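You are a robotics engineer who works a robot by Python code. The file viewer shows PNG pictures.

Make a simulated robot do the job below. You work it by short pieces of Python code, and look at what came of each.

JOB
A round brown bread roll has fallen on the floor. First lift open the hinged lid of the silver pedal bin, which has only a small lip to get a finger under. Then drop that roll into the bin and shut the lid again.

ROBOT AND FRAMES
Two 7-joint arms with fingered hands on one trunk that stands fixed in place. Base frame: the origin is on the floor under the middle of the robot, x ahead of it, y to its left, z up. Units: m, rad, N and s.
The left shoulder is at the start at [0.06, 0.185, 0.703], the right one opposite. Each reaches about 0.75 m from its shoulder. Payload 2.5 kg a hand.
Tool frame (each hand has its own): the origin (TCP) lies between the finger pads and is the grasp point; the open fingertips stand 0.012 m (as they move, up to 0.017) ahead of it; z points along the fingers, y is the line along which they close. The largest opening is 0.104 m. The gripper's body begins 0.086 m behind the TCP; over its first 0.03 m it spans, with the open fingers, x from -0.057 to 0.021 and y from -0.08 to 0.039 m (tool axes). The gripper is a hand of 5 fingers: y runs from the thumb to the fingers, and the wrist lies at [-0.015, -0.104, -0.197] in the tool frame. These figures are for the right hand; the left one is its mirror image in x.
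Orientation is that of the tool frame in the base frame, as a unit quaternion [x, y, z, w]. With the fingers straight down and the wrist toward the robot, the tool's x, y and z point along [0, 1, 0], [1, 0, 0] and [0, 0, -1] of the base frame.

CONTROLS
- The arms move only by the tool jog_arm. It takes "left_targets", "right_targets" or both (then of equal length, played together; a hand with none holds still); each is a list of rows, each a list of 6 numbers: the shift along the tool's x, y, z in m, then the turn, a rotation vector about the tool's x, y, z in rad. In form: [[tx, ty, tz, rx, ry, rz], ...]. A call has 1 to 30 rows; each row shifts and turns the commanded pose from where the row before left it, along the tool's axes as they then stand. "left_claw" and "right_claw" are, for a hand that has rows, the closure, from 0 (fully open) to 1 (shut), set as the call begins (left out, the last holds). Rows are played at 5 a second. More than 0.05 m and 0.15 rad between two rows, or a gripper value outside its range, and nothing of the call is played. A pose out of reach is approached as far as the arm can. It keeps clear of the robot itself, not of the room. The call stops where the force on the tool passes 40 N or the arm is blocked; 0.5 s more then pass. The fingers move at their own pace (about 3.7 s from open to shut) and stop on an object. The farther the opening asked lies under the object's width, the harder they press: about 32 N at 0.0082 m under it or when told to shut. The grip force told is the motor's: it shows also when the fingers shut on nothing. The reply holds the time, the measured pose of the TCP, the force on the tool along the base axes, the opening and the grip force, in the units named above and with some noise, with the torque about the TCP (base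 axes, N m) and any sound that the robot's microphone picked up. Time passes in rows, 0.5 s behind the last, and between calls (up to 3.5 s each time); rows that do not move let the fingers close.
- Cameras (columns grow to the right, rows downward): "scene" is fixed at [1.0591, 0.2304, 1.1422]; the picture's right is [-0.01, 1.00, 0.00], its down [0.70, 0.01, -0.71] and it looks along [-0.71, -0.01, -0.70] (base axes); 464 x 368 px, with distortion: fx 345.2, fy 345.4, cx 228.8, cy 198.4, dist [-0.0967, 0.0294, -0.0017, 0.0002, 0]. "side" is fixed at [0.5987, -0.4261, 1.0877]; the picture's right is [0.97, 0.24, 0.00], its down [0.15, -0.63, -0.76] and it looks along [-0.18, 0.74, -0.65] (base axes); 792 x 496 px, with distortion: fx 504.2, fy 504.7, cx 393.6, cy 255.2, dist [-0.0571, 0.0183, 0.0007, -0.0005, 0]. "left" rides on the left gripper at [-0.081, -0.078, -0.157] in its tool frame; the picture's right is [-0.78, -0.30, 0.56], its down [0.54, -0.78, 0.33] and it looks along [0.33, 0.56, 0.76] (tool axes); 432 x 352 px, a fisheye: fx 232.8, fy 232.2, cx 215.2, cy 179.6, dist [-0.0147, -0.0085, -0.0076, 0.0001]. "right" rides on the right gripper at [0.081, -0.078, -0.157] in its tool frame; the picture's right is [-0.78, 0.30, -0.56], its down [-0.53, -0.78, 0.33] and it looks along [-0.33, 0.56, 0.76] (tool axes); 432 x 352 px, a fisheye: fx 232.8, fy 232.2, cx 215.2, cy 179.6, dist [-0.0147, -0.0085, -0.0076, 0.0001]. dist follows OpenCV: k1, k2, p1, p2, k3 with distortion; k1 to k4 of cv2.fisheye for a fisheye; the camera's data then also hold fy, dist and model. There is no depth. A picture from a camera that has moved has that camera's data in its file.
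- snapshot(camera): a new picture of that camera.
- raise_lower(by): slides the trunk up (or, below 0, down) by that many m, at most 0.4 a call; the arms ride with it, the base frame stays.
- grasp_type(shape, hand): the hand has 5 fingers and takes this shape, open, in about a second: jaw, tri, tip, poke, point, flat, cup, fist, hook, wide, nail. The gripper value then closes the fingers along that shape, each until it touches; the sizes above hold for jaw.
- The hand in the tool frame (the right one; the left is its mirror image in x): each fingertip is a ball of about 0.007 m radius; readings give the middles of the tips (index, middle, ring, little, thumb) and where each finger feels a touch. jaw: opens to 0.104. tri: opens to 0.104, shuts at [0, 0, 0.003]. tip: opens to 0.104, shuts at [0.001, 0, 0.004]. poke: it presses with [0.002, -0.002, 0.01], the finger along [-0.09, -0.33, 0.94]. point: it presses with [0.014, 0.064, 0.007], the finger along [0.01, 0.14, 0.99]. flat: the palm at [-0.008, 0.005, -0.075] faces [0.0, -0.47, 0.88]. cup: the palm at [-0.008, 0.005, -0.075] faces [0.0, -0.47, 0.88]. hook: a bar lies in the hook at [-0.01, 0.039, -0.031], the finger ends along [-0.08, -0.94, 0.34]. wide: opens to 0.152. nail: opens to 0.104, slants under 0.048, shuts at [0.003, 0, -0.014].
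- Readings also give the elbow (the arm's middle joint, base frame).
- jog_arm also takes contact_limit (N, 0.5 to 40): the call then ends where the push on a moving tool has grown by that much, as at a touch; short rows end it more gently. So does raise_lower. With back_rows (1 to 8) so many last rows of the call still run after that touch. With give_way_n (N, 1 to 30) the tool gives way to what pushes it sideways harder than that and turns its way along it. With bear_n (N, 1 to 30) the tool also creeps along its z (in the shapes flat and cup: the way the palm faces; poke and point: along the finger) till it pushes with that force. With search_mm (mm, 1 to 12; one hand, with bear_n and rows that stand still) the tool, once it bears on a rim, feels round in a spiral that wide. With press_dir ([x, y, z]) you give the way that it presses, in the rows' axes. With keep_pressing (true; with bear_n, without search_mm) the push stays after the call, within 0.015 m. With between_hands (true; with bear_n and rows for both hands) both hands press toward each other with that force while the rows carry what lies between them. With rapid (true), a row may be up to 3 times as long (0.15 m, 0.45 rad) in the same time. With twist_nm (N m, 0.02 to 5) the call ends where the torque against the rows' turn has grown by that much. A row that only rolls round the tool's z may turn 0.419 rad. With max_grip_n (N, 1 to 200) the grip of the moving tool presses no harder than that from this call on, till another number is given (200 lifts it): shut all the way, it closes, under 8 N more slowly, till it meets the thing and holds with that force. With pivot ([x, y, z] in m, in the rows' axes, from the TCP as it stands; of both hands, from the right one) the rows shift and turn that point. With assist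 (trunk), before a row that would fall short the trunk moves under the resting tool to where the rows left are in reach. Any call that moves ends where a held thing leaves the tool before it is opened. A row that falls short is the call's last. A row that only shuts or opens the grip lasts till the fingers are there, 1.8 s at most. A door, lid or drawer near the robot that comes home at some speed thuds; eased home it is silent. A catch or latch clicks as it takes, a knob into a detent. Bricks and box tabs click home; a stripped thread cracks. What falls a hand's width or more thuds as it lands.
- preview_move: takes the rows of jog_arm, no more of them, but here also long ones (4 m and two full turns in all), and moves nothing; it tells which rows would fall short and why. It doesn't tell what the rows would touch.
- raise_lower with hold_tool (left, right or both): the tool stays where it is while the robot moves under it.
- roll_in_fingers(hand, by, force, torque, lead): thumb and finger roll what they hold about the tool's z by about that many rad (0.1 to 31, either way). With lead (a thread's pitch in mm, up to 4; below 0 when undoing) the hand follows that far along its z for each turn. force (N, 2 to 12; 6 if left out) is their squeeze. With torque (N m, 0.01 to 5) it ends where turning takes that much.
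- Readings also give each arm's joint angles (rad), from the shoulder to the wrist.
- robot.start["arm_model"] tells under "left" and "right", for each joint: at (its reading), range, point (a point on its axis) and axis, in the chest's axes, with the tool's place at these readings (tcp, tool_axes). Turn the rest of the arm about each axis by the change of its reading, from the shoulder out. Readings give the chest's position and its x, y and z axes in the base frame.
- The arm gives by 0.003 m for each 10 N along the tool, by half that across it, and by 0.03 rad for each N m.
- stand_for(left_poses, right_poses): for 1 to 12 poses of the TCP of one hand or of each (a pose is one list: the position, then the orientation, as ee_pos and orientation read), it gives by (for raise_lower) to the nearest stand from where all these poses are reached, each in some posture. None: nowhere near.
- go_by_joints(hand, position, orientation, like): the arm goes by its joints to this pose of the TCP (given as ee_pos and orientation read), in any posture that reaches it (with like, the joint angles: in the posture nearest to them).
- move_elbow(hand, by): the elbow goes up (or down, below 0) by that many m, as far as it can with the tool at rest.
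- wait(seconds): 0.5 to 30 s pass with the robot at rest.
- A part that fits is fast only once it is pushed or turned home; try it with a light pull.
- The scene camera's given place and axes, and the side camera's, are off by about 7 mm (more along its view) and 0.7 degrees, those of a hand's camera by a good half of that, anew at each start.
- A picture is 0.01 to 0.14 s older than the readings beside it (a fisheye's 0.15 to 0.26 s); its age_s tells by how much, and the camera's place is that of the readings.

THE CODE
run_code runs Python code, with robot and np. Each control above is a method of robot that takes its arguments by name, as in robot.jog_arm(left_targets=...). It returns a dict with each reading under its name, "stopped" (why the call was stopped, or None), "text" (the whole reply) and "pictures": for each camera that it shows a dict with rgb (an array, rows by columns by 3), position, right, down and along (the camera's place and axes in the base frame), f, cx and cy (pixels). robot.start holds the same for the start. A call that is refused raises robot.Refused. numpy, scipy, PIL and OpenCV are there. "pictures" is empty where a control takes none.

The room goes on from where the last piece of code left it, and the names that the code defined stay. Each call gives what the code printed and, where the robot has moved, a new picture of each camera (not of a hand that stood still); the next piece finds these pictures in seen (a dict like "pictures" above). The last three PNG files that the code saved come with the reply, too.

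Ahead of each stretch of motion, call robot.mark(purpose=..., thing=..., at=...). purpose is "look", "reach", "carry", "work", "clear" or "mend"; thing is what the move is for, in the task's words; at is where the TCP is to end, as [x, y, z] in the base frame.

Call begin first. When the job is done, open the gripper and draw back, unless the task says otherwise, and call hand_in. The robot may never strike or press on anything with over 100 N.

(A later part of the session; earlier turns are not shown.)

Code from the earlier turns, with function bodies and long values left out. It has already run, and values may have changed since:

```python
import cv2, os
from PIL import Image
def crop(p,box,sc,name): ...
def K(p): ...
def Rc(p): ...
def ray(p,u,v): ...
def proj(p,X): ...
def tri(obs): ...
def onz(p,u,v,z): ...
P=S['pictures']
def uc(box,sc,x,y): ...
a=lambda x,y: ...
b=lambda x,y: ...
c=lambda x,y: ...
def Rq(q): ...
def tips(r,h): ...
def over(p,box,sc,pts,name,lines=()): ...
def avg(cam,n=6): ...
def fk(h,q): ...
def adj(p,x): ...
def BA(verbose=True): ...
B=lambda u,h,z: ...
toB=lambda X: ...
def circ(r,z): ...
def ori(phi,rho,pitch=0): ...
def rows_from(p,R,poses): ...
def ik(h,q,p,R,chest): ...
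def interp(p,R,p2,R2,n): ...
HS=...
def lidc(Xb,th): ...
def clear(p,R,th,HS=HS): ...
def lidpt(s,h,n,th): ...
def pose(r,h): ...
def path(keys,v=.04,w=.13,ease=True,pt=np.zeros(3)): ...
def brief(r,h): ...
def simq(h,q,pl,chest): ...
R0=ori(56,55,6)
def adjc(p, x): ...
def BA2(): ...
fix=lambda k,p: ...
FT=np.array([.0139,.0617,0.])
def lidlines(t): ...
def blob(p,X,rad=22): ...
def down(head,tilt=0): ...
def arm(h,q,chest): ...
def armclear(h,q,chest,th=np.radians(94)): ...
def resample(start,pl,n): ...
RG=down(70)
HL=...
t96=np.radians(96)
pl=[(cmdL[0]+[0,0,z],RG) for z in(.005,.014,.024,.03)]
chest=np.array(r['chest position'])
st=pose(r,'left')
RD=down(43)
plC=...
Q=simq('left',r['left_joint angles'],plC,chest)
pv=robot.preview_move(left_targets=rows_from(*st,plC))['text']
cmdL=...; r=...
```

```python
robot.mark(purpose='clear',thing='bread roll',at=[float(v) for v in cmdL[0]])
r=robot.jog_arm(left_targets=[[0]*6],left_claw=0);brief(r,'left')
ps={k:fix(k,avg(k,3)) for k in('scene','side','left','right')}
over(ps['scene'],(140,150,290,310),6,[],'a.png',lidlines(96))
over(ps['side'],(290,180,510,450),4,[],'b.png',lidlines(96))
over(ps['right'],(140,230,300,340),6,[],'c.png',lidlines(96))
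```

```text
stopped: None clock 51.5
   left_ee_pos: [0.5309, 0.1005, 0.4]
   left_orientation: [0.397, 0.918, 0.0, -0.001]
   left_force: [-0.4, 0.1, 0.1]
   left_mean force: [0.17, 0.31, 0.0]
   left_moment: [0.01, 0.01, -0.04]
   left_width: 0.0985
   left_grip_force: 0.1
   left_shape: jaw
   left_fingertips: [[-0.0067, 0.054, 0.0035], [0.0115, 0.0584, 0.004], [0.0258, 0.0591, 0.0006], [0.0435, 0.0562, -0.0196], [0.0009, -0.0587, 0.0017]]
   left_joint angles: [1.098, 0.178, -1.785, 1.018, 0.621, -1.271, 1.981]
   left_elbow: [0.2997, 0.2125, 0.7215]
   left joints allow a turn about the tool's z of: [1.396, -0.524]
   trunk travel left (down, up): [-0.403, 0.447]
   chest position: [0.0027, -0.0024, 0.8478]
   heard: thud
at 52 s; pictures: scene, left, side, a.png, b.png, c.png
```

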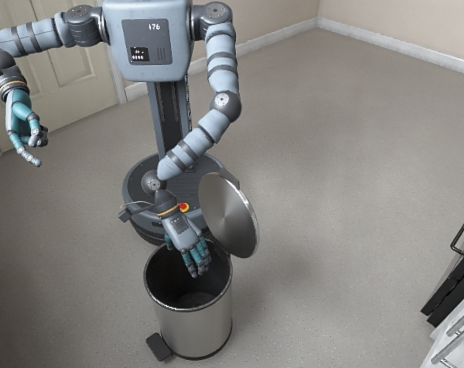

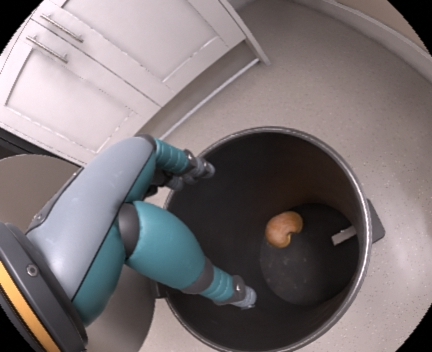

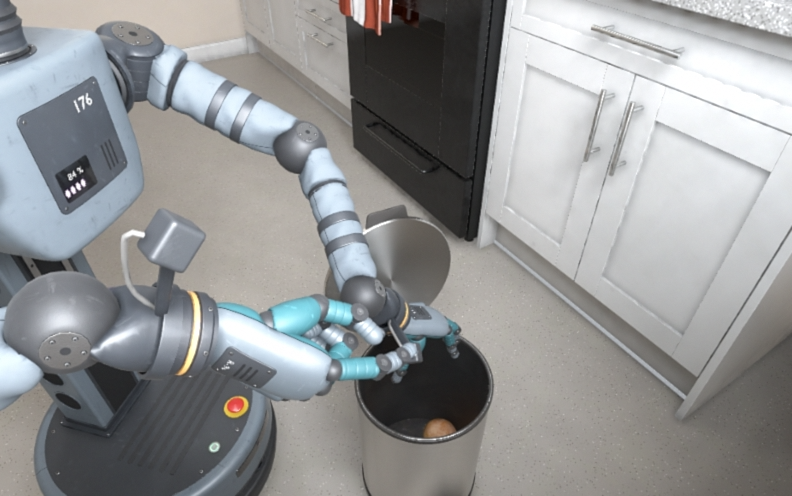

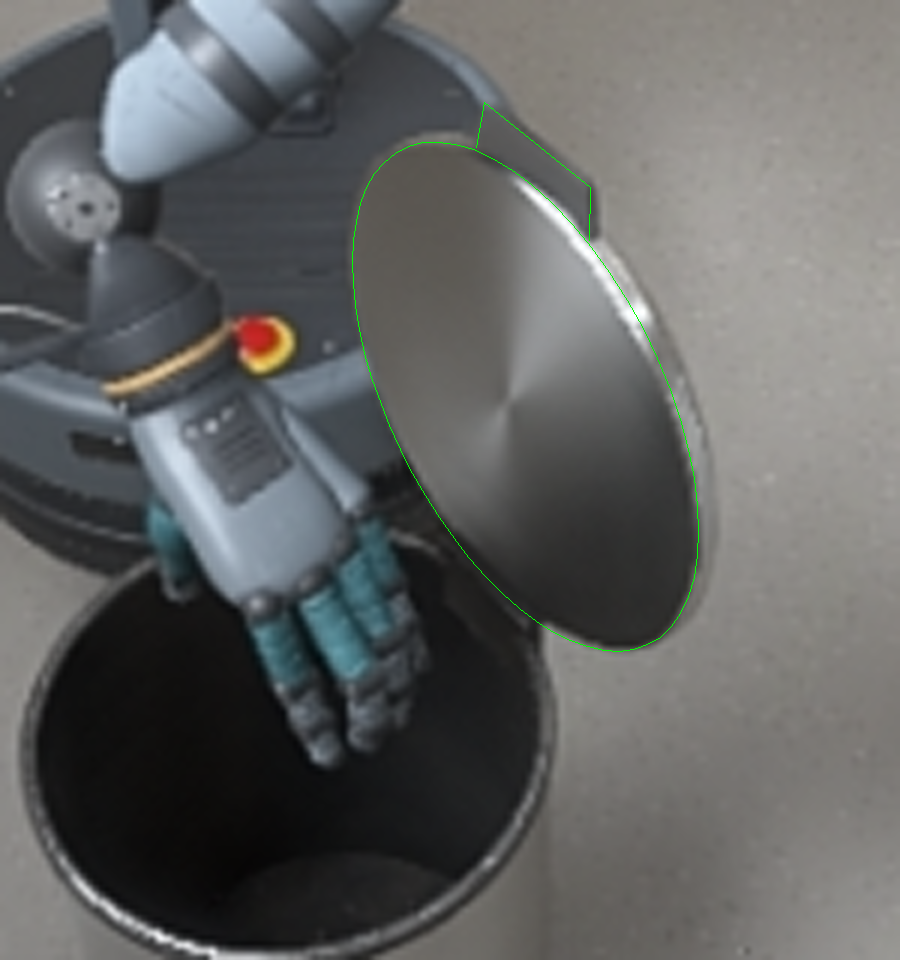

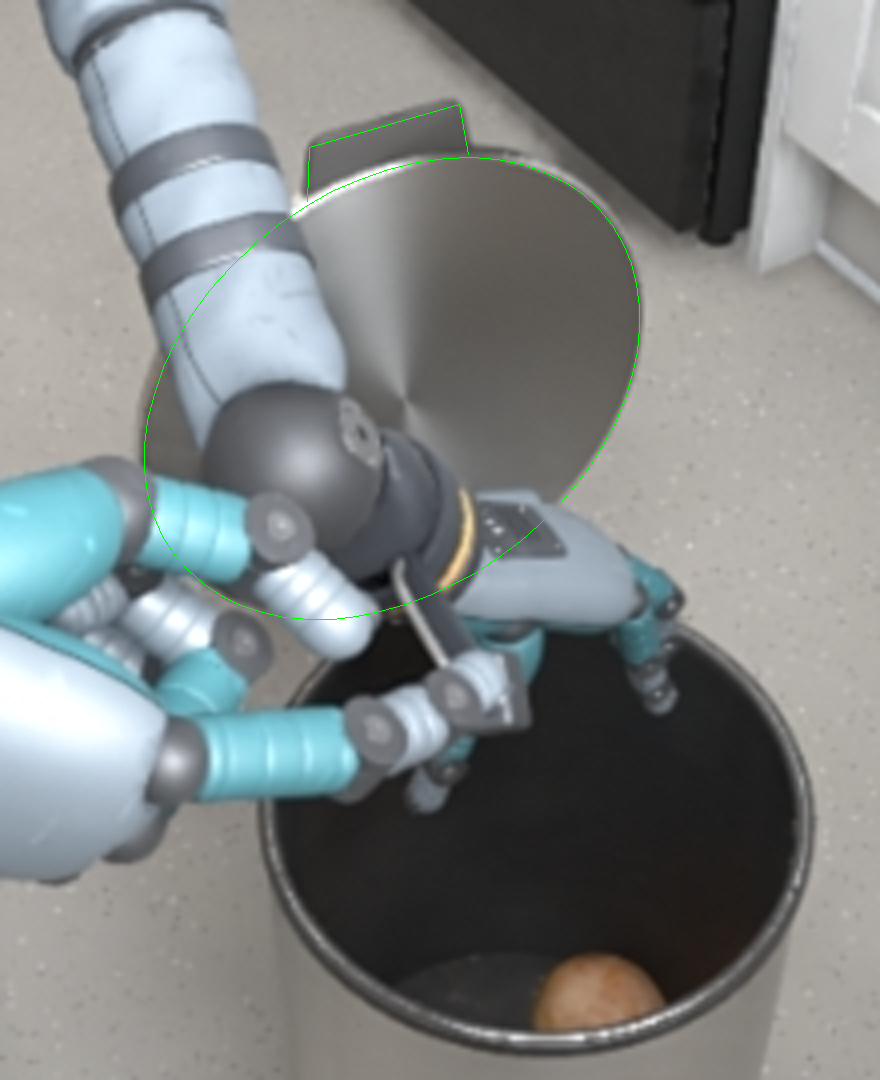

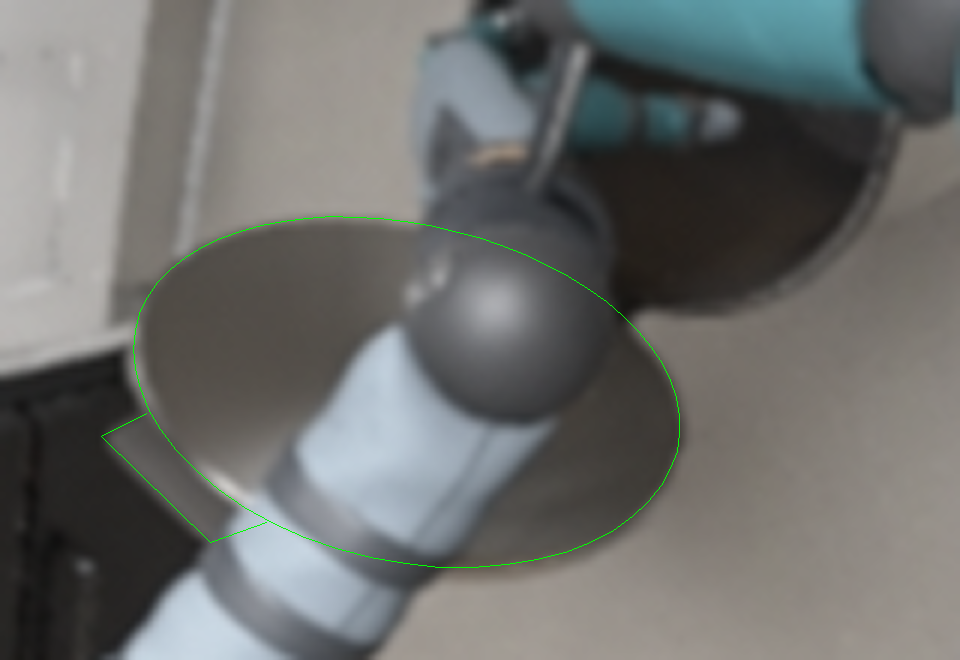

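```python
chest=np.array(r['chest position']);DZ=.147
stL=pose(r,'left');stR=pose(r,'right')
LI=np.array([-.0055,.0578,.0029])
RP=down(-10,-20);print('z of pusher',RP[:,2].round(2))
pushL=lambda t,n=.033:(lidpt(.215,.02,n,np.radians(t))-RP@LI,RP)
holdR=lambda t,s=.252:(lidpt(s,-.015,-.008,np.radians(t))-R0@FT,R0)
up=lambda q:(q[0]+[0,0,DZ],q[1])
plL=path([stL,(B(.012,0,.56),down(41,-2)),(B(-.10,0,.69),down(22,-10)),up(pushL(96,.055))])
plR=path([stR,up(holdR(88))],pt=FT)
n0=12;plR=[stR]*n0+plR;plL=plL+[plL[-1]]*(len(plR)-len(plL));print(len(plL),len(plR))
HLo=np.array([[-.081,-.078,-.157,.03],[.015,-.104,-.197,.05],[-.0055,.058,.003,.008],[.043,.057,-.019,.008],[.048,.025,-.078,.012],[-.011,.033,-.075,.012],[.015,-.04,-.12,.04],[0,-.06,0,.008],[.028,.06,0,.008],[.011,.059,.004,.008],[-.007,.055,-.035,.009],[.011,.065,-.018,.009]])
HSf=np.vstack([HS,[*FT,.007]])
def hh(L,R_):
    A_=L[0]+HLo[:,:3]@L[1].T;B_=R_[0]+HSf[:,:3]@R_[1].T
    return (np.linalg.norm(A_[:,None]-B_[None],axis=2)-HLo[:,3:4]-HSf[:,3]).min()
Q=simq('left',r['left_joint angles'],plL,chest);QR=simq('right',r['right_joint angles'],plR,chest)
print('err',Q[:,7].max().round(2),'j6',Q[:,5].min().round(2),'arm',round(min(armclear('left',q,chest,t96) for q in Q),3),'hand',round(min(clear(a_,b_,t96,HLo).min() for a_,b_ in plL[2:]),3),'hh',round(min(hh(x,y) for x,y in zip(plL,plR)),3))
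print(Q[-1].round(2),QR[-1].round(2))
ths=[96,90,82,74,66]
aL=[up(pushL(t)) for t in ths];aR=[up(holdR(min(88,t-3))) for t in ths]
print([round(hh(x,y),3) for x,y in zip(aL,aR)])
for t in ths:
    q=pushL(t);print(t,np.array(lidc(toB(q[0]+HLo[[2,9,8,10,11],:3]@RP.T),np.radians(t))).T.round(3).tolist())
print(robot.preview_move(left_targets=rows_from(*stL,plL+aL),right_targets=rows_from(*stR,plR+aR))['text'])
```

```text
z of pusher [ 0.34 -0.06 -0.94]
23 23
err 0.57 j6 -1.72 arm 0.044 hand 0.063 hh 0.092
[ 1.59  2.01 -1.62  2.51  1.09 -0.64  0.56  0.  ] [ 1.43  0.34 -1.25  1.92 -1.93  0.97 -0.39  0.  ]
[np.float64(0.071), np.float64(0.053), np.float64(0.058), np.float64(0.059), np.float64(0.059)]
96 [[0.215, 0.02, 0.033], [0.215, 0.034, 0.043], [0.221, 0.046, 0.053], [0.251, 0.009, 0.04], [0.238, 0.032, 0.042]]
90 [[0.215, 0.02, 0.033], [0.214, 0.034, 0.043], [0.218, 0.046, 0.054], [0.25, 0.009, 0.044], [0.237, 0.032, 0.044]]
82 [[0.215, 0.02, 0.033], [0.213, 0.034, 0.042], [0.216, 0.046, 0.054], [0.248, 0.009, 0.049], [0.235, 0.032, 0.047]]
74 [[0.215, 0.02, 0.033], [0.212, 0.034, 0.042], [0.213, 0.046, 0.054], [0.245, 0.009, 0.053], [0.233, 0.032, 0.05]]
66 [[0.215, 0.02, 0.033], [0.211, 0.034, 0.042], [0.21, 0.046, 0.054], [0.242, 0.009, 0.057], [0.231, 0.032, 0.052]]
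left hand would fall short: row 13, 14, 15 (row 13: joint 4 at its end (1 is at the shoulder); short by 0.028 m and 0.105 rad; another posture of the arm reaches the last pose; with assist the robot looks for a place from which the rows are in reach)
left fingertips at the last pose, as now bent (base frame): [[0.496, 0.171, 0.706], [0.503, 0.187, 0.708], [0.505, 0.203, 0.712], [0.498, 0.22, 0.728], [0.392, 0.195, 0.669]]
right fingertips at the last pose, as now bent (base frame): [[0.512, 0.099, 0.719], [0.459, 0.042, 0.768], [0.446, 0.034, 0.761], [0.436, 0.028, 0.755], [0.5, 0.074, 0.749]]
at 52 s; pictures: scene, side
```

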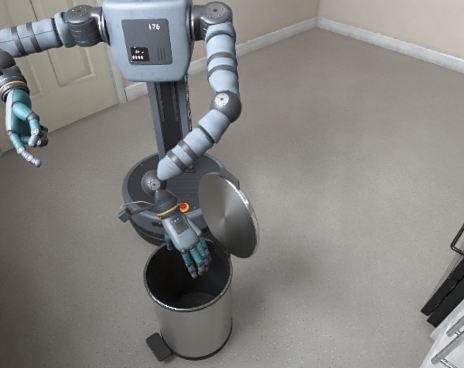

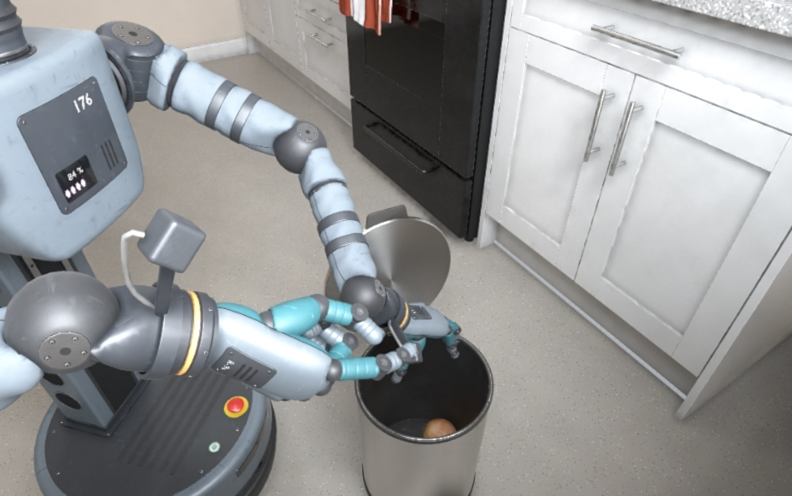

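```python
for hd,tl in[(-20,-8),(-10,0),(-10,-6)]:
    RP=down(hd,tl)
    plL=path([stL,(B(.012,0,.56),down(41,0)),(B(-.09,0.01,.69),down(22,tl/2)),up(pushL(96,.052))])
    plR=[stR]*11+path([stR,up(holdR(88))],pt=FT);plL=plL+[plL[-1]]*(len(plR)-len(plL))
    Q=simq('left',r['left_joint angles'],plL,chest)
    aL=[up(pushL(t)) for t in ths]
    print(hd,tl,'err',Q[:,7].max().round(2),'j6',Q[:,5].min().round(2),'arm',round(min(armclear('left',q,chest,t96) for q in Q),3),'hand',round(min(clear(a_,b_,t96,HLo).min() for a_,b_ in plL[2:]),3),'hh',round(min(hh(x,y) for x,y in zip(plL+aL,plR+aR)),3),Q[-1].round(2))
    print(robot.preview_move(left_targets=rows_from(*stL,plL+aL),right_targets=rows_from(*stR,plR+aR))['text'].split('\n')[0])
print(clear(*pushL(96,.052),t96,HLo).round(3),clear(*pushL(66),np.radians(66),HLo).round(3))
```

```text
-20 -8 err 0.01 j6 -1.68 arm 0.044 hand 0.073 hh 0.051 [ 1.7   1.84 -1.51  2.29  1.57 -0.95  0.14  0.  ]
every row is in reach
-10 0 err 0.01 j6 -1.66 arm 0.044 hand 0.076 hh 0.048 [ 1.7   1.69 -1.41  2.32  1.47 -1.22  0.49  0.  ]
every row is in reach
-10 -6 err 0.01 j6 -1.67 arm 0.044 hand 0.072 hh 0.049 [ 1.7   1.79 -1.47  2.39  1.38 -1.07  0.5   0.  ]
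every row is in reach
[0.137 0.179 0.006 0.038 0.078 0.041 0.095 0.099 0.026 0.016 0.007 0.01 ] [ 0.133  0.176 -0.008  0.027  0.076  0.041  0.094  0.068  0.007 -0.005  0.005  0.001]
at 52 s; pictures: scene, side
```

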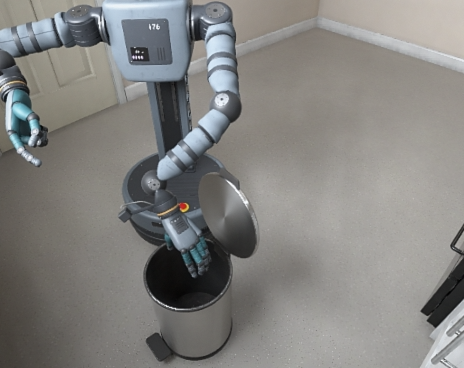

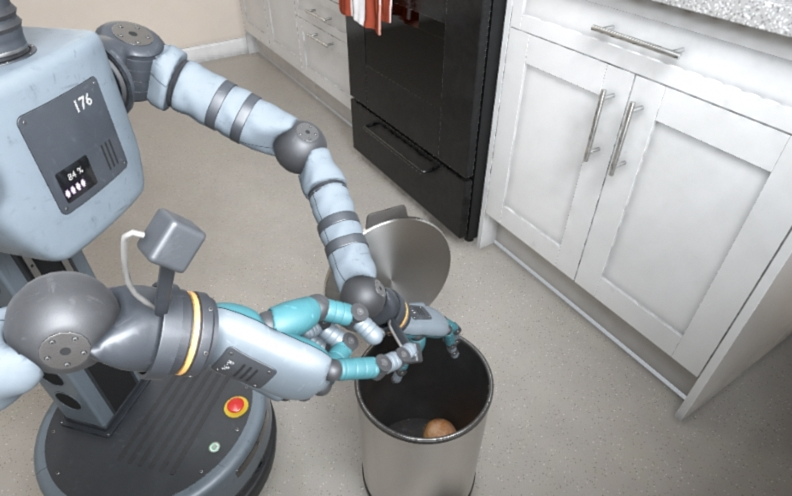

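```python
RP=down(-16,-7)
plL=path([stL,(B(.012,0,.56),down(41,0)),(B(-.09,0.01,.69),down(22,-3)),up(pushL(96,.056))])
plR=[stR]*10+path([stR,up(holdR(88))],pt=FT);plL=plL+[plL[-1]]*(len(plR)-len(plL))
print(min(hh(x,y) for x,y in zip(plL,plR)))
pv=robot.preview_move(left_targets=rows_from(*stL,plL),right_targets=rows_from(*stR,plR))['text'];print(pv.split('\n')[0])
if pv.startswith('every row'):
    robot.mark(purpose='reach',thing='lid of the pedal bin',at=[float(v) for v in pushL(96,.056)[0]])
    r=robot.jog_arm(left_targets=rows_from(*stL,plL),right_targets=rows_from(*stR,plR))
    eL=np.linalg.norm(pose(r,'left')[0]-plL[-1][0]);eR=np.linalg.norm(pose(r,'right')[0]-plR[-1][0]);print(r['stopped'],eL,eR)
    if not r['stopped'] and max(eL,eR)<.006:
        r=robot.raise_lower(by=-DZ);brief(r,'both')
        for h in('left','right'):print(h,np.array(lidc(toB(tips(r,h)),t96)).T.round(4))
        ps={k:fix(k,avg(k,2)) for k in('scene','side')}
        over(ps['scene'],(140,100,290,270),6,[],'a.png',lidlines(96))
```

```text
0.08866085671222067
every row is in reach
None 0.0005760119207578799 0.002703590243189857
stopped: None clock 59.7
   clock: 59.7
   left_ee_pos: [0.36, 0.2973, 0.5554]
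   left_orientation: [0.798, 0.6, 0.037, 0.048]
   left_force: [0.5, -0.9, -1.0]
   left_moment: [0.0, 0.02, 0.01]
   left_width: 0.0985
   left_grip_force: 0.0
   left_shape: jaw
   left_fingertips: [[-0.0067, 0.054, 0.0035], [0.0115, 0.0584, 0.004], [0.0275, 0.0592, 0.0], [0.0435, 0.0562, -0.0196], [0.0009, -0.0587, 0.0017]]
   left_joint angles: [1.721, 1.829, -1.524, 2.335, 1.48, -0.991, 0.276]
   left_elbow: [0.0127, 0.4508, 0.695]
   right_ee_pos: [0.3969, 0.1809, 0.6461]
   right_orientation: [0.697, 0.258, 0.169, -0.647]
   right_force: [0.7, 0.1, 0.8]
   right_moment: [-0.02, 0.01, -0.02]
   right_width: 0.0959
   right_grip_force: 0.0
   right_shape: point
   right_fingertips: [[0.0143, 0.062, 0.0002], [-0.0087, -0.0073, -0.0567], [-0.026, -0.0091, -0.0627], [-0.0366, -0.0105, -0.0668], [0.0186, 0.0311, -0.0268]]
   right_joint angles: [1.405, 0.342, -1.237, 1.932, -1.944, 0.972, -0.4]
   right_elbow: [0.3185, -0.255, 0.6663]
   trunk travel left (down, up): [-0.256, 0.594]
   chest position: [0.0013, 0.0013, 0.703]
   chest axes: [[1.0, 0.0, -0.0027], [0.0, 1.0, -0.0018], [0.0027, 0.0018, 1.0]]
left [[ 0.2138  0.0181  0.0595]
 [ 0.2146  0.0356  0.0661]
 [ 0.2196  0.0489  0.0744]
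 [ 0.24    0.0591  0.0858]
 [ 0.2122 -0.0391  0.157 ]]
right [[ 0.2489 -0.0155 -0.0395]
 [ 0.2969 -0.0931 -0.0553]
 [ 0.2895 -0.1096 -0.0517]
 [ 0.2852 -0.12   -0.0498]
 [ 0.278  -0.0406 -0.0546]]
at 60 s; pictures: scene, right, left, side, a.png
```

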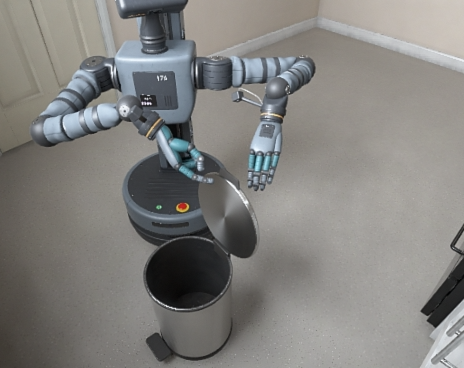

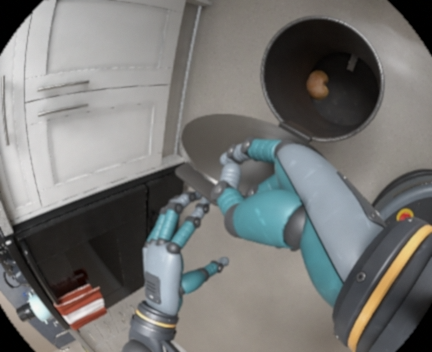

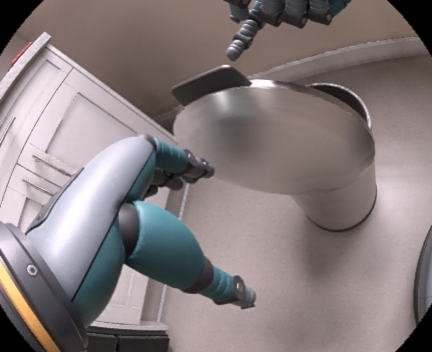

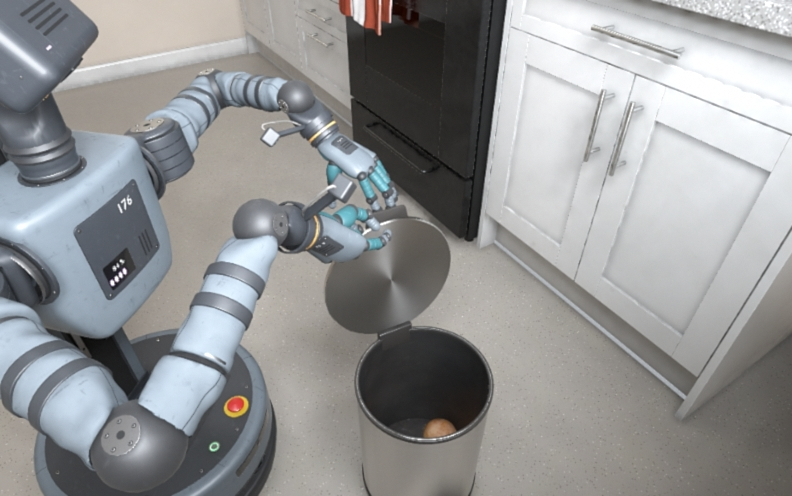

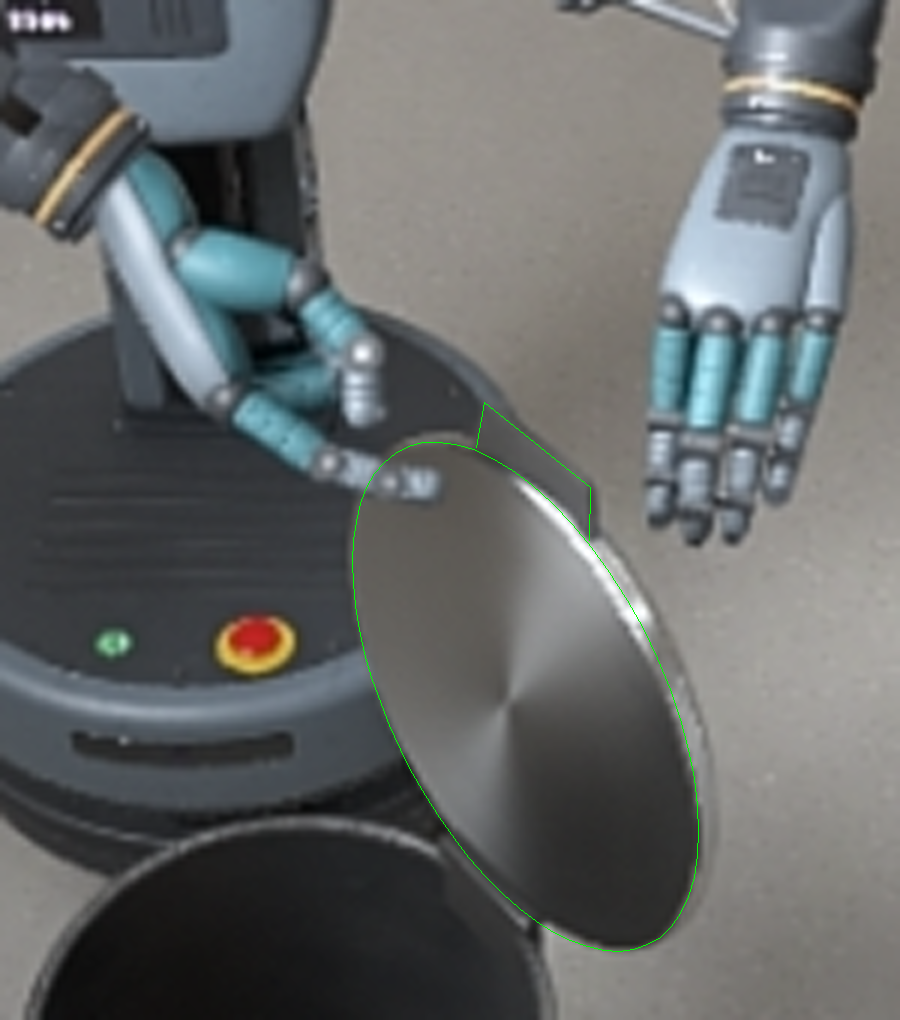

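```python
LI=np.array(r['left_fingertips'][0])
stL=pose(r,'left');stR=pose(r,'right')
tl_=[100.5,98,95.5,93,90,87,84,81,78,75,72,70,69]
tr_=[88,88,88,87.5,86,83,80,77,74,71,68,65,63]
plL=[pushL(t) for t in tl_];plR=[holdR(t) for t in tr_]
plR[:3]=[stR]*3
pv=robot.preview_move(left_targets=rows_from(*stL,plL),right_targets=rows_from(*stR,plR))['text'];print(pv.split('\n')[0])
if pv.startswith('every row'):
    robot.mark(purpose='work',thing='lid of the pedal bin',at=[float(v) for v in holdR(0,.254)[0]])
    r=robot.jog_arm(left_targets=rows_from(*stL,plL),right_targets=rows_from(*stR,plR));brief(r,'both');cmdL,cmdR=plL[-1],plR[-1]
    for h in('left','right'):print(h,np.array(lidc(toB(tips(r,h)),np.radians(63))).T.round(4)[[0,4]])
    ps={k:fix(k,avg(k,2)) for k in('scene','side','right')}
    over(ps['scene'],(120,150,270,320),6,[],'a.png',lidlines(63))
    over(ps['right'],(130,100,350,340),4,[],'c.png',lidlines(63))
```

```text
every row is in reach
stopped: None clock 62.8
   clock: 62.8
   left_ee_pos: [0.4422, 0.1988, 0.5622]
   left_orientation: [0.797, 0.601, 0.037, 0.047]
   left_force: [-0.7, 0.8, -0.2]
   left_moment: [-0.02, -0.03, 0.0]
   left_width: 0.1031
   left_grip_force: 0.0
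   left_shape: jaw
   left_fingertips: [[-0.0063, 0.0563, 0.0042], [0.0115, 0.0584, 0.004], [0.0275, 0.0592, 0.0], [0.0435, 0.0562, -0.0196], [0.0009, -0.0587, 0.0017]]
   left_joint angles: [1.67, 1.288, -1.494, 2.21, 1.199, -1.093, 0.744]
   left_elbow: [0.1552, 0.4376, 0.715]
   right_ee_pos: [0.4678, 0.0967, 0.613]
   right_orientation: [0.699, 0.255, 0.172, -0.646]
   right_force: [-0.1, -1.2, 0.1]
   right_moment: [-0.04, 0.01, 0.0]
   right_width: 0.0959
   right_grip_force: 0.1
   right_shape: point
   right_fingertips: [[0.0132, 0.0634, -0.0009], [-0.0087, -0.0073, -0.0567], [-0.026, -0.0091, -0.0627], [-0.0366, -0.0105, -0.0668], [0.0186, 0.0311, -0.0268]]
   right_joint angles: [1.299, 0.567, -1.183, 1.787, -1.674, 0.892, -0.866]
   right_elbow: [0.2903, -0.3113, 0.648]
   left joints allow a turn about the tool's z of: [3.491, -2.618]
   right joints allow a turn about the tool's z of: [1.745, -3.142]
   trunk travel left (down, up): [-0.256, 0.594]
   chest position: [0.0024, 0.0012, 0.7024]
   chest axes: [[1.0, 0.0, -0.0036], [0.0, 1.0, -0.001], [0.0036, 0.001, 1.0]]
left [[ 0.2115  0.0208  0.0535]
 [ 0.1569 -0.0383  0.136 ]]
right [[ 0.2499 -0.0154 -0.0127]
 [ 0.2835 -0.0398 -0.0076]]
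at 63 s; pictures: scene, right, left, side, a.png, c.png
```

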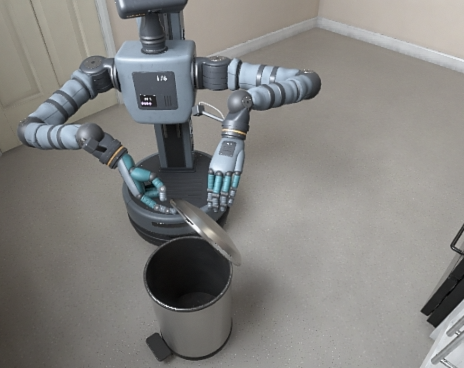

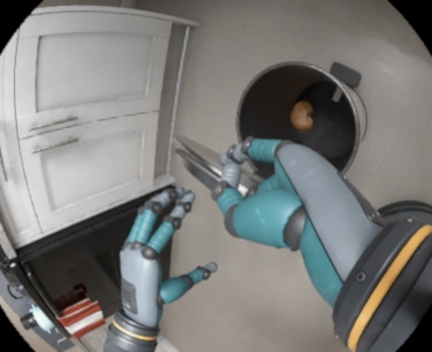

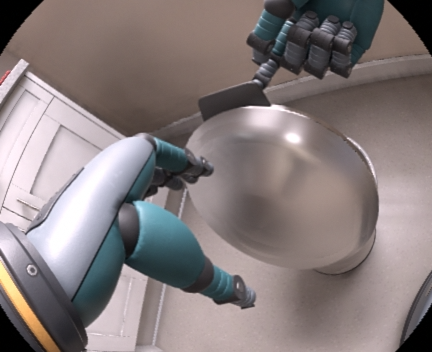

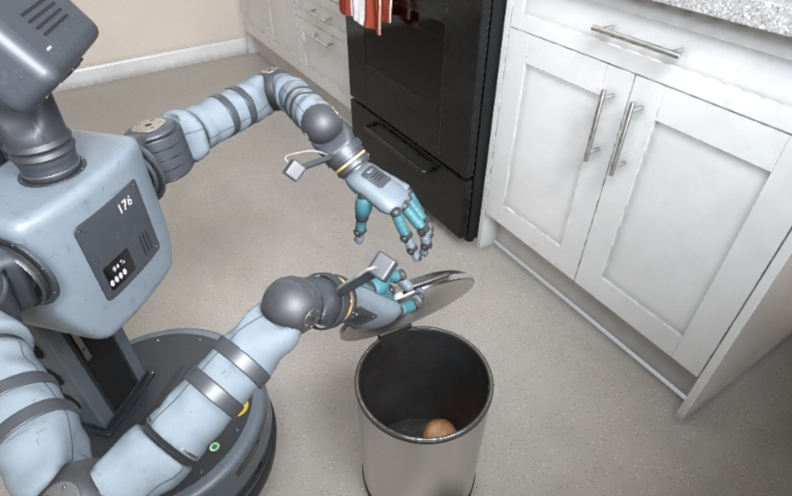

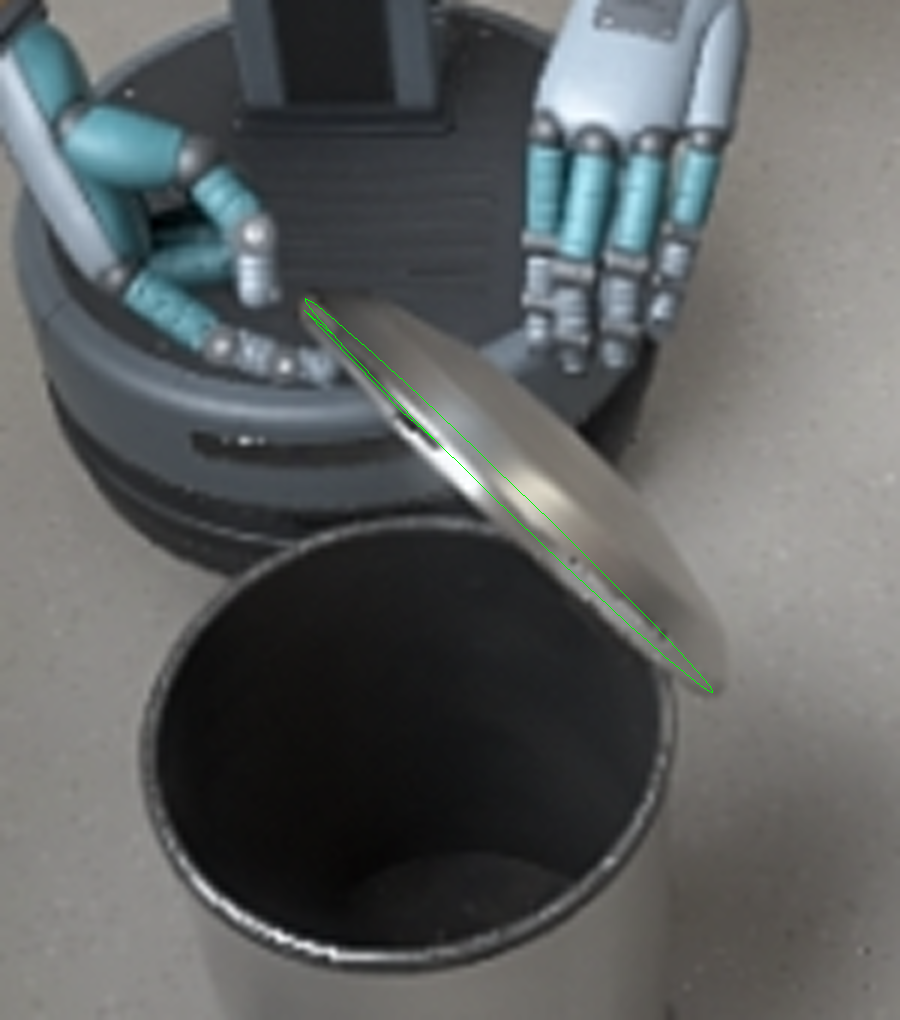

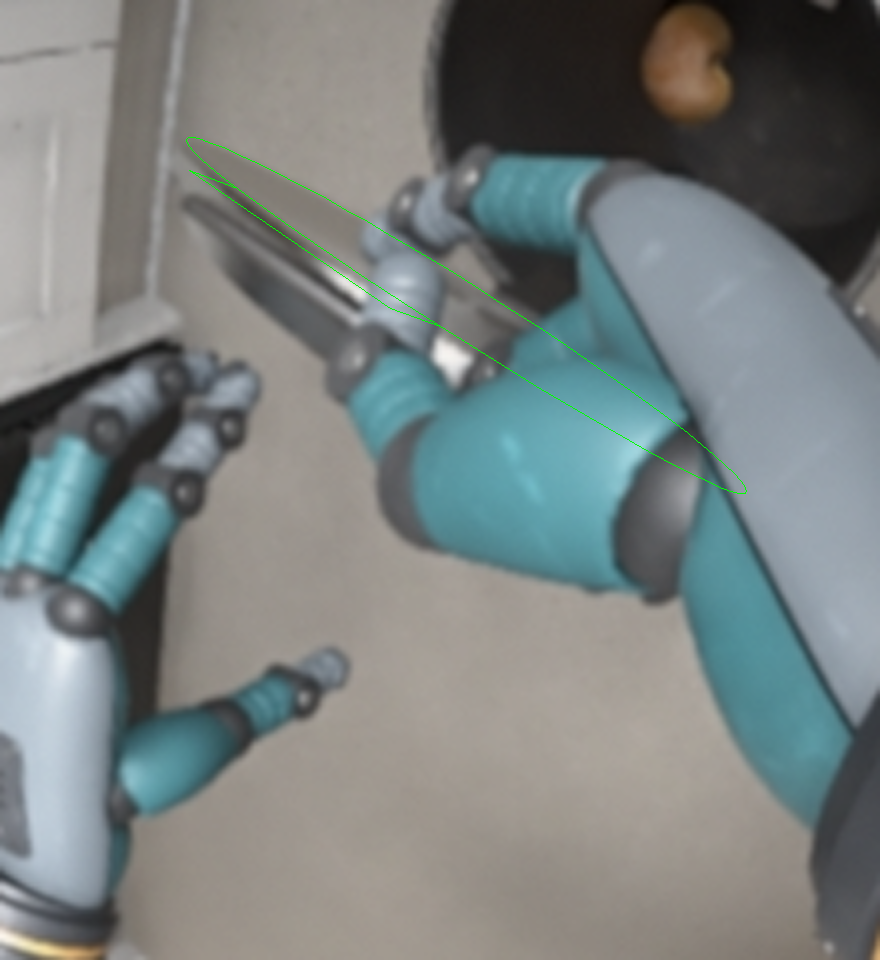

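```python
stL=pose(r,'left');stR=pose(r,'right');print(toB(stR[0])-toB(cmdR[0]))
tr_=[61,57.5,53,48,43,38,33,28,23.5,19,15,11.5,8.5,6,4,2.5,1.2,0,-1.2,-2]
plR=[holdR(t,np.interp(t,[9,35],[.255,.252])) for t in tr_]
plL=resample(stL,path([stL,(np.array([.385,.34,.66]),down(-5,-3))]),12);plL+= [plL[-1]]*(len(plR)-len(plL))
pv=robot.preview_move(left_targets=rows_from(*stL,plL),right_targets=rows_from(*stR,plR))['text'];print(pv.split('\n')[0])
if pv.startswith('every row'):
    r=robot.jog_arm(left_targets=rows_from(*stL,plL),right_targets=rows_from(*stR,plR));brief(r,'right');cmdL,cmdR=plL[-1],plR[-1]
    print(toB(tips(r,'right')).round(4))
    ps={k:fix(k,avg(k,2)) for k in('scene','side','right')}
    over(ps['scene'],(80,220,240,340),6,[],'a.png')
    over(ps['right'],(130,100,300,280),5,[],'c.png')
```

```text
[ 0.00183066  0.00013586 -0.00223749]
every row is in reach
stopped: None clock 67.2
   right_ee_pos: [0.551, -0.0014, 0.3784]
   right_orientation: [0.695, 0.257, 0.171, -0.65]
   right_force: [-0.1, 0.3, -0.6]
   right_moment: [0.0, 0.02, -0.02]
   right_width: 0.0004
   right_grip_force: 0.1
   right_shape: point
   right_fingertips: [[0.0137, 0.0611, 0.0008], [-0.0087, -0.0073, -0.0567], [-0.026, -0.0091, -0.0627], [-0.0366, -0.0105, -0.0668], [0.0186, 0.0311, -0.0268]]
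   right_joint angles: [0.871, 0.396, -1.012, 0.878, -1.241, 0.859, -2.114]
   right_elbow: [0.26, -0.2733, 0.5474]
   left joints allow a turn about the tool's z of: [1.745, -2.443]
   right joints allow a turn about the tool's z of: [0.524, -0.524]
   trunk travel left (down, up): [-0.256, 0.594]
   chest position: [0.0022, 0.0014, 0.7024]
   heard: thud
[[ 0.1287 -0.0126  0.3364]
 [ 0.1406 -0.09    0.3849]
 [ 0.1378 -0.1064  0.3771]
 [ 0.1363 -0.1168  0.3725]
 [ 0.1419 -0.0374  0.3663]]
at 67 s; pictures: scene, right, left, side, a.png, c.png
```

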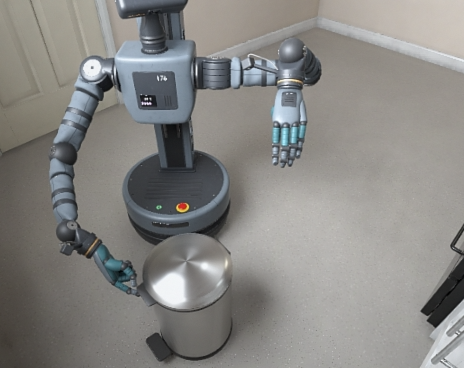

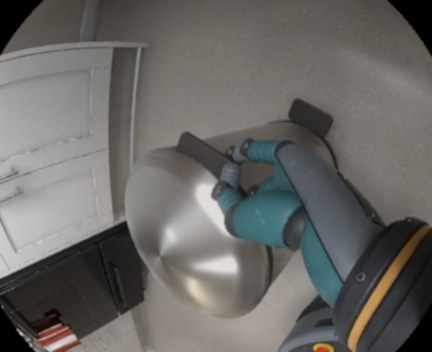

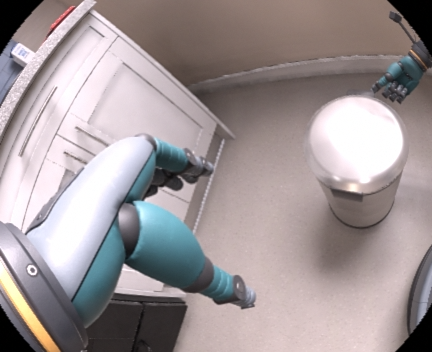

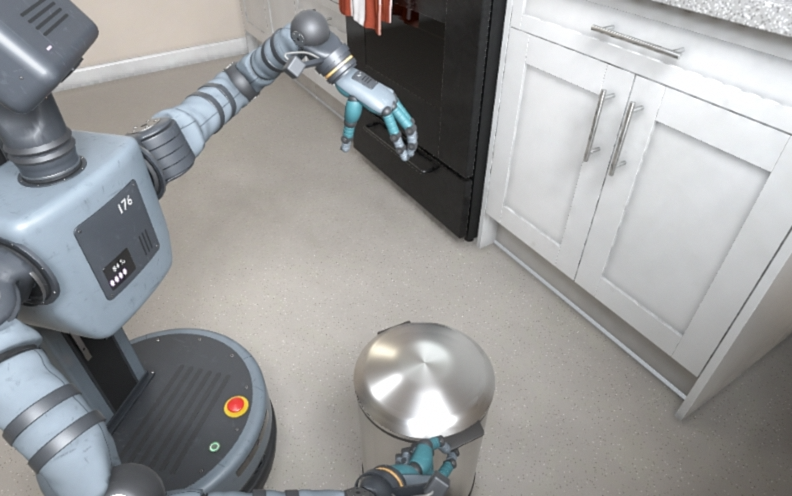

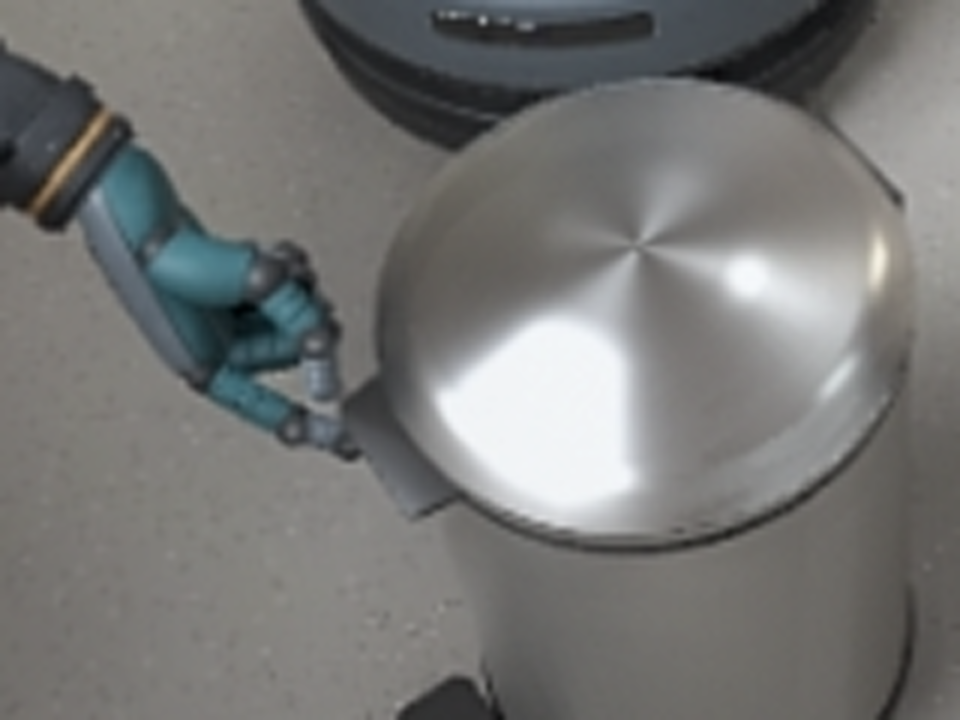

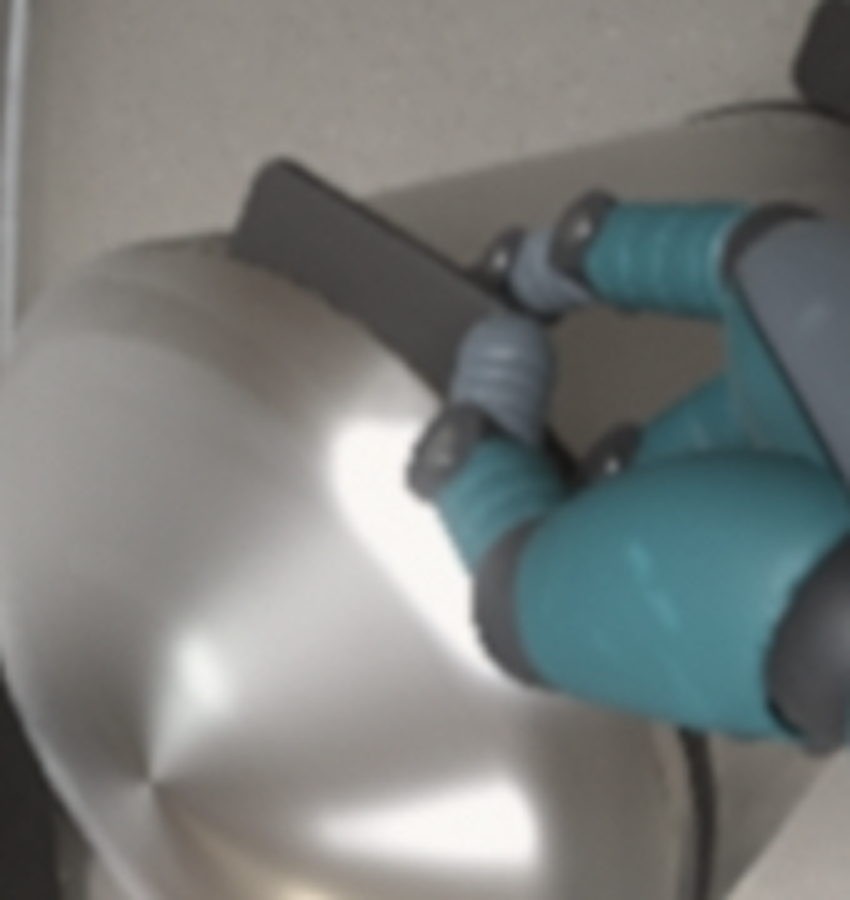

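```python
stR=pose(r,'right');f0=stR[0]+stR[1]@FT
Re=ori(35,40,25)
keys=[stR,(B(.150,-.03,.337)-R0@FT,R0),(B(.175,-.06,.345)-R0@FT,R0),(np.array([.53,-.19,.49])-Re@FT,Re)]
plR=path(keys,v=.03,pt=FT)
print(np.array([toB(a_+b_@FT) for a_,b_ in plR]).round(3))
pv=robot.preview_move(right_targets=rows_from(*stR,plR))['text'];print(pv.split('\n')[0])
if pv.startswith('every row'):
    robot.mark(purpose='clear',thing='lid of the pedal bin',at=[float(v) for v in plR[-1][0]])
    r=robot.jog_arm(right_targets=rows_from(*stR,plR));brief(r,'right')
    if not r['stopped']:
        r=robot.grasp_type(shape='jaw',hand='right');print(r['right_width'],r['left_width'])
    ps={k:avg(k,2) for k in('scene','side')}
    for k,bx,sc,n in(('scene',(120,220,260,368),4,'a.png'),('side',(340,306,520,496),3,'b.png')):
        im=np.hstack([q['rgb'][bx[1]:bx[3],bx[0]:bx[2]] for q in(P[k],ps[k])])
        Image.fromarray(cv2.resize(im,None,fx=sc,fy=sc,interpolation=cv2.INTER_CUBIC)).save(n)
```

```text
[[ 0.137 -0.018  0.336]
 [ 0.151 -0.031  0.337]
 [ 0.168 -0.051  0.342]
 [ 0.183 -0.072  0.351]
 [ 0.197 -0.094  0.366]
 [ 0.208 -0.115  0.387]
 [ 0.216 -0.134  0.411]
 [ 0.222 -0.152  0.436]
 [ 0.228 -0.169  0.463]
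 [ 0.231 -0.18   0.481]
 [ 0.232 -0.185  0.49 ]]
every row is in reach
stopped: None clock 69.8
   right_ee_pos: [0.4794, -0.1648, 0.5171]
   right_orientation: [0.807, 0.251, 0.291, -0.449]
   right_force: [1.2, -0.5, 0.1]
   right_moment: [-0.01, 0.0, 0.0]
   right_width: 0.0004
   right_grip_force: 0.0
   right_shape: point
   right_fingertips: [[0.014, 0.0634, 0.0003], [-0.0087, -0.0073, -0.0567], [-0.026, -0.0091, -0.0627], [-0.0366, -0.0105, -0.0668], [0.0186, 0.0311, -0.0268]]
   right_joint angles: [0.902, 1.276, -1.002, 2.026, -1.864, 0.773, -1.155]
   right_elbow: [0.1428, -0.4382, 0.6536]
   right joints allow a turn about the tool's z of: [6.283, -3.316]
   trunk travel left (down, up): [-0.256, 0.594]
   chest position: [0.0028, 0.0004, 0.7026]
0.0953 0.1031
at 72 s; pictures: scene, right, side, a.png, b.png
```

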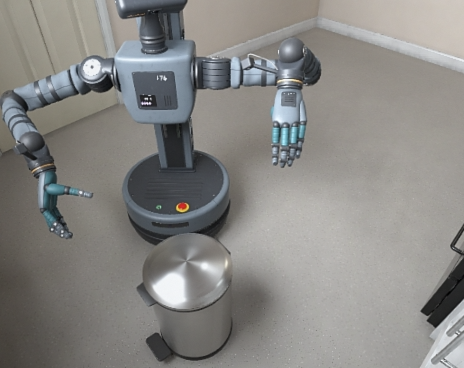

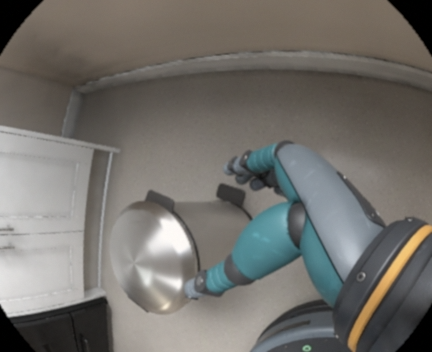

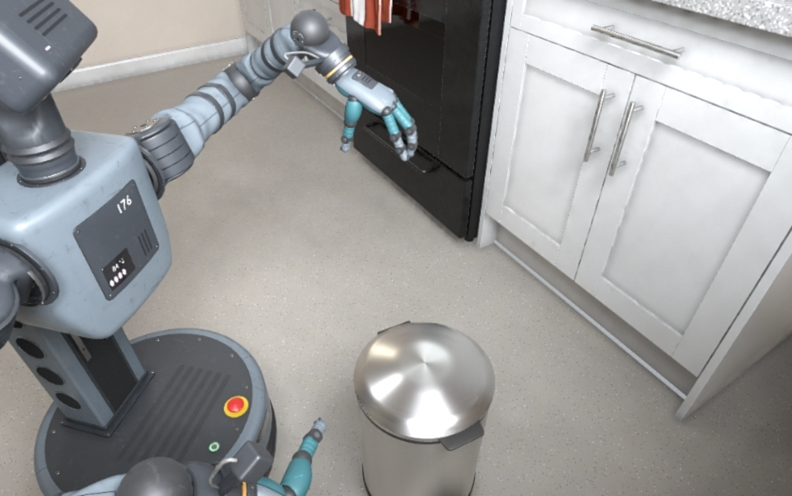

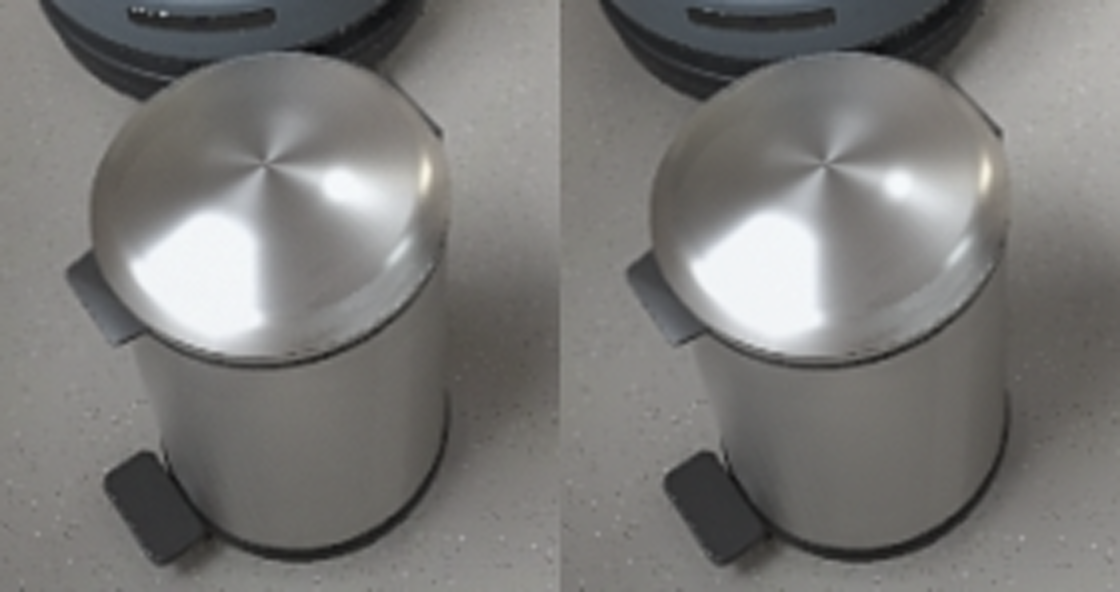

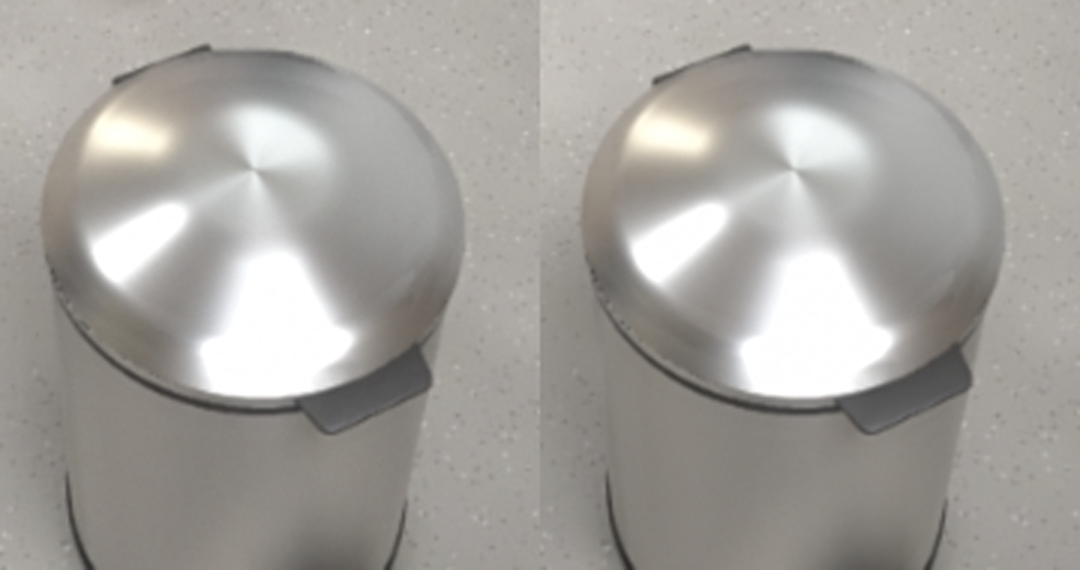

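Request:
hand_in()

```text
Handed in.
```

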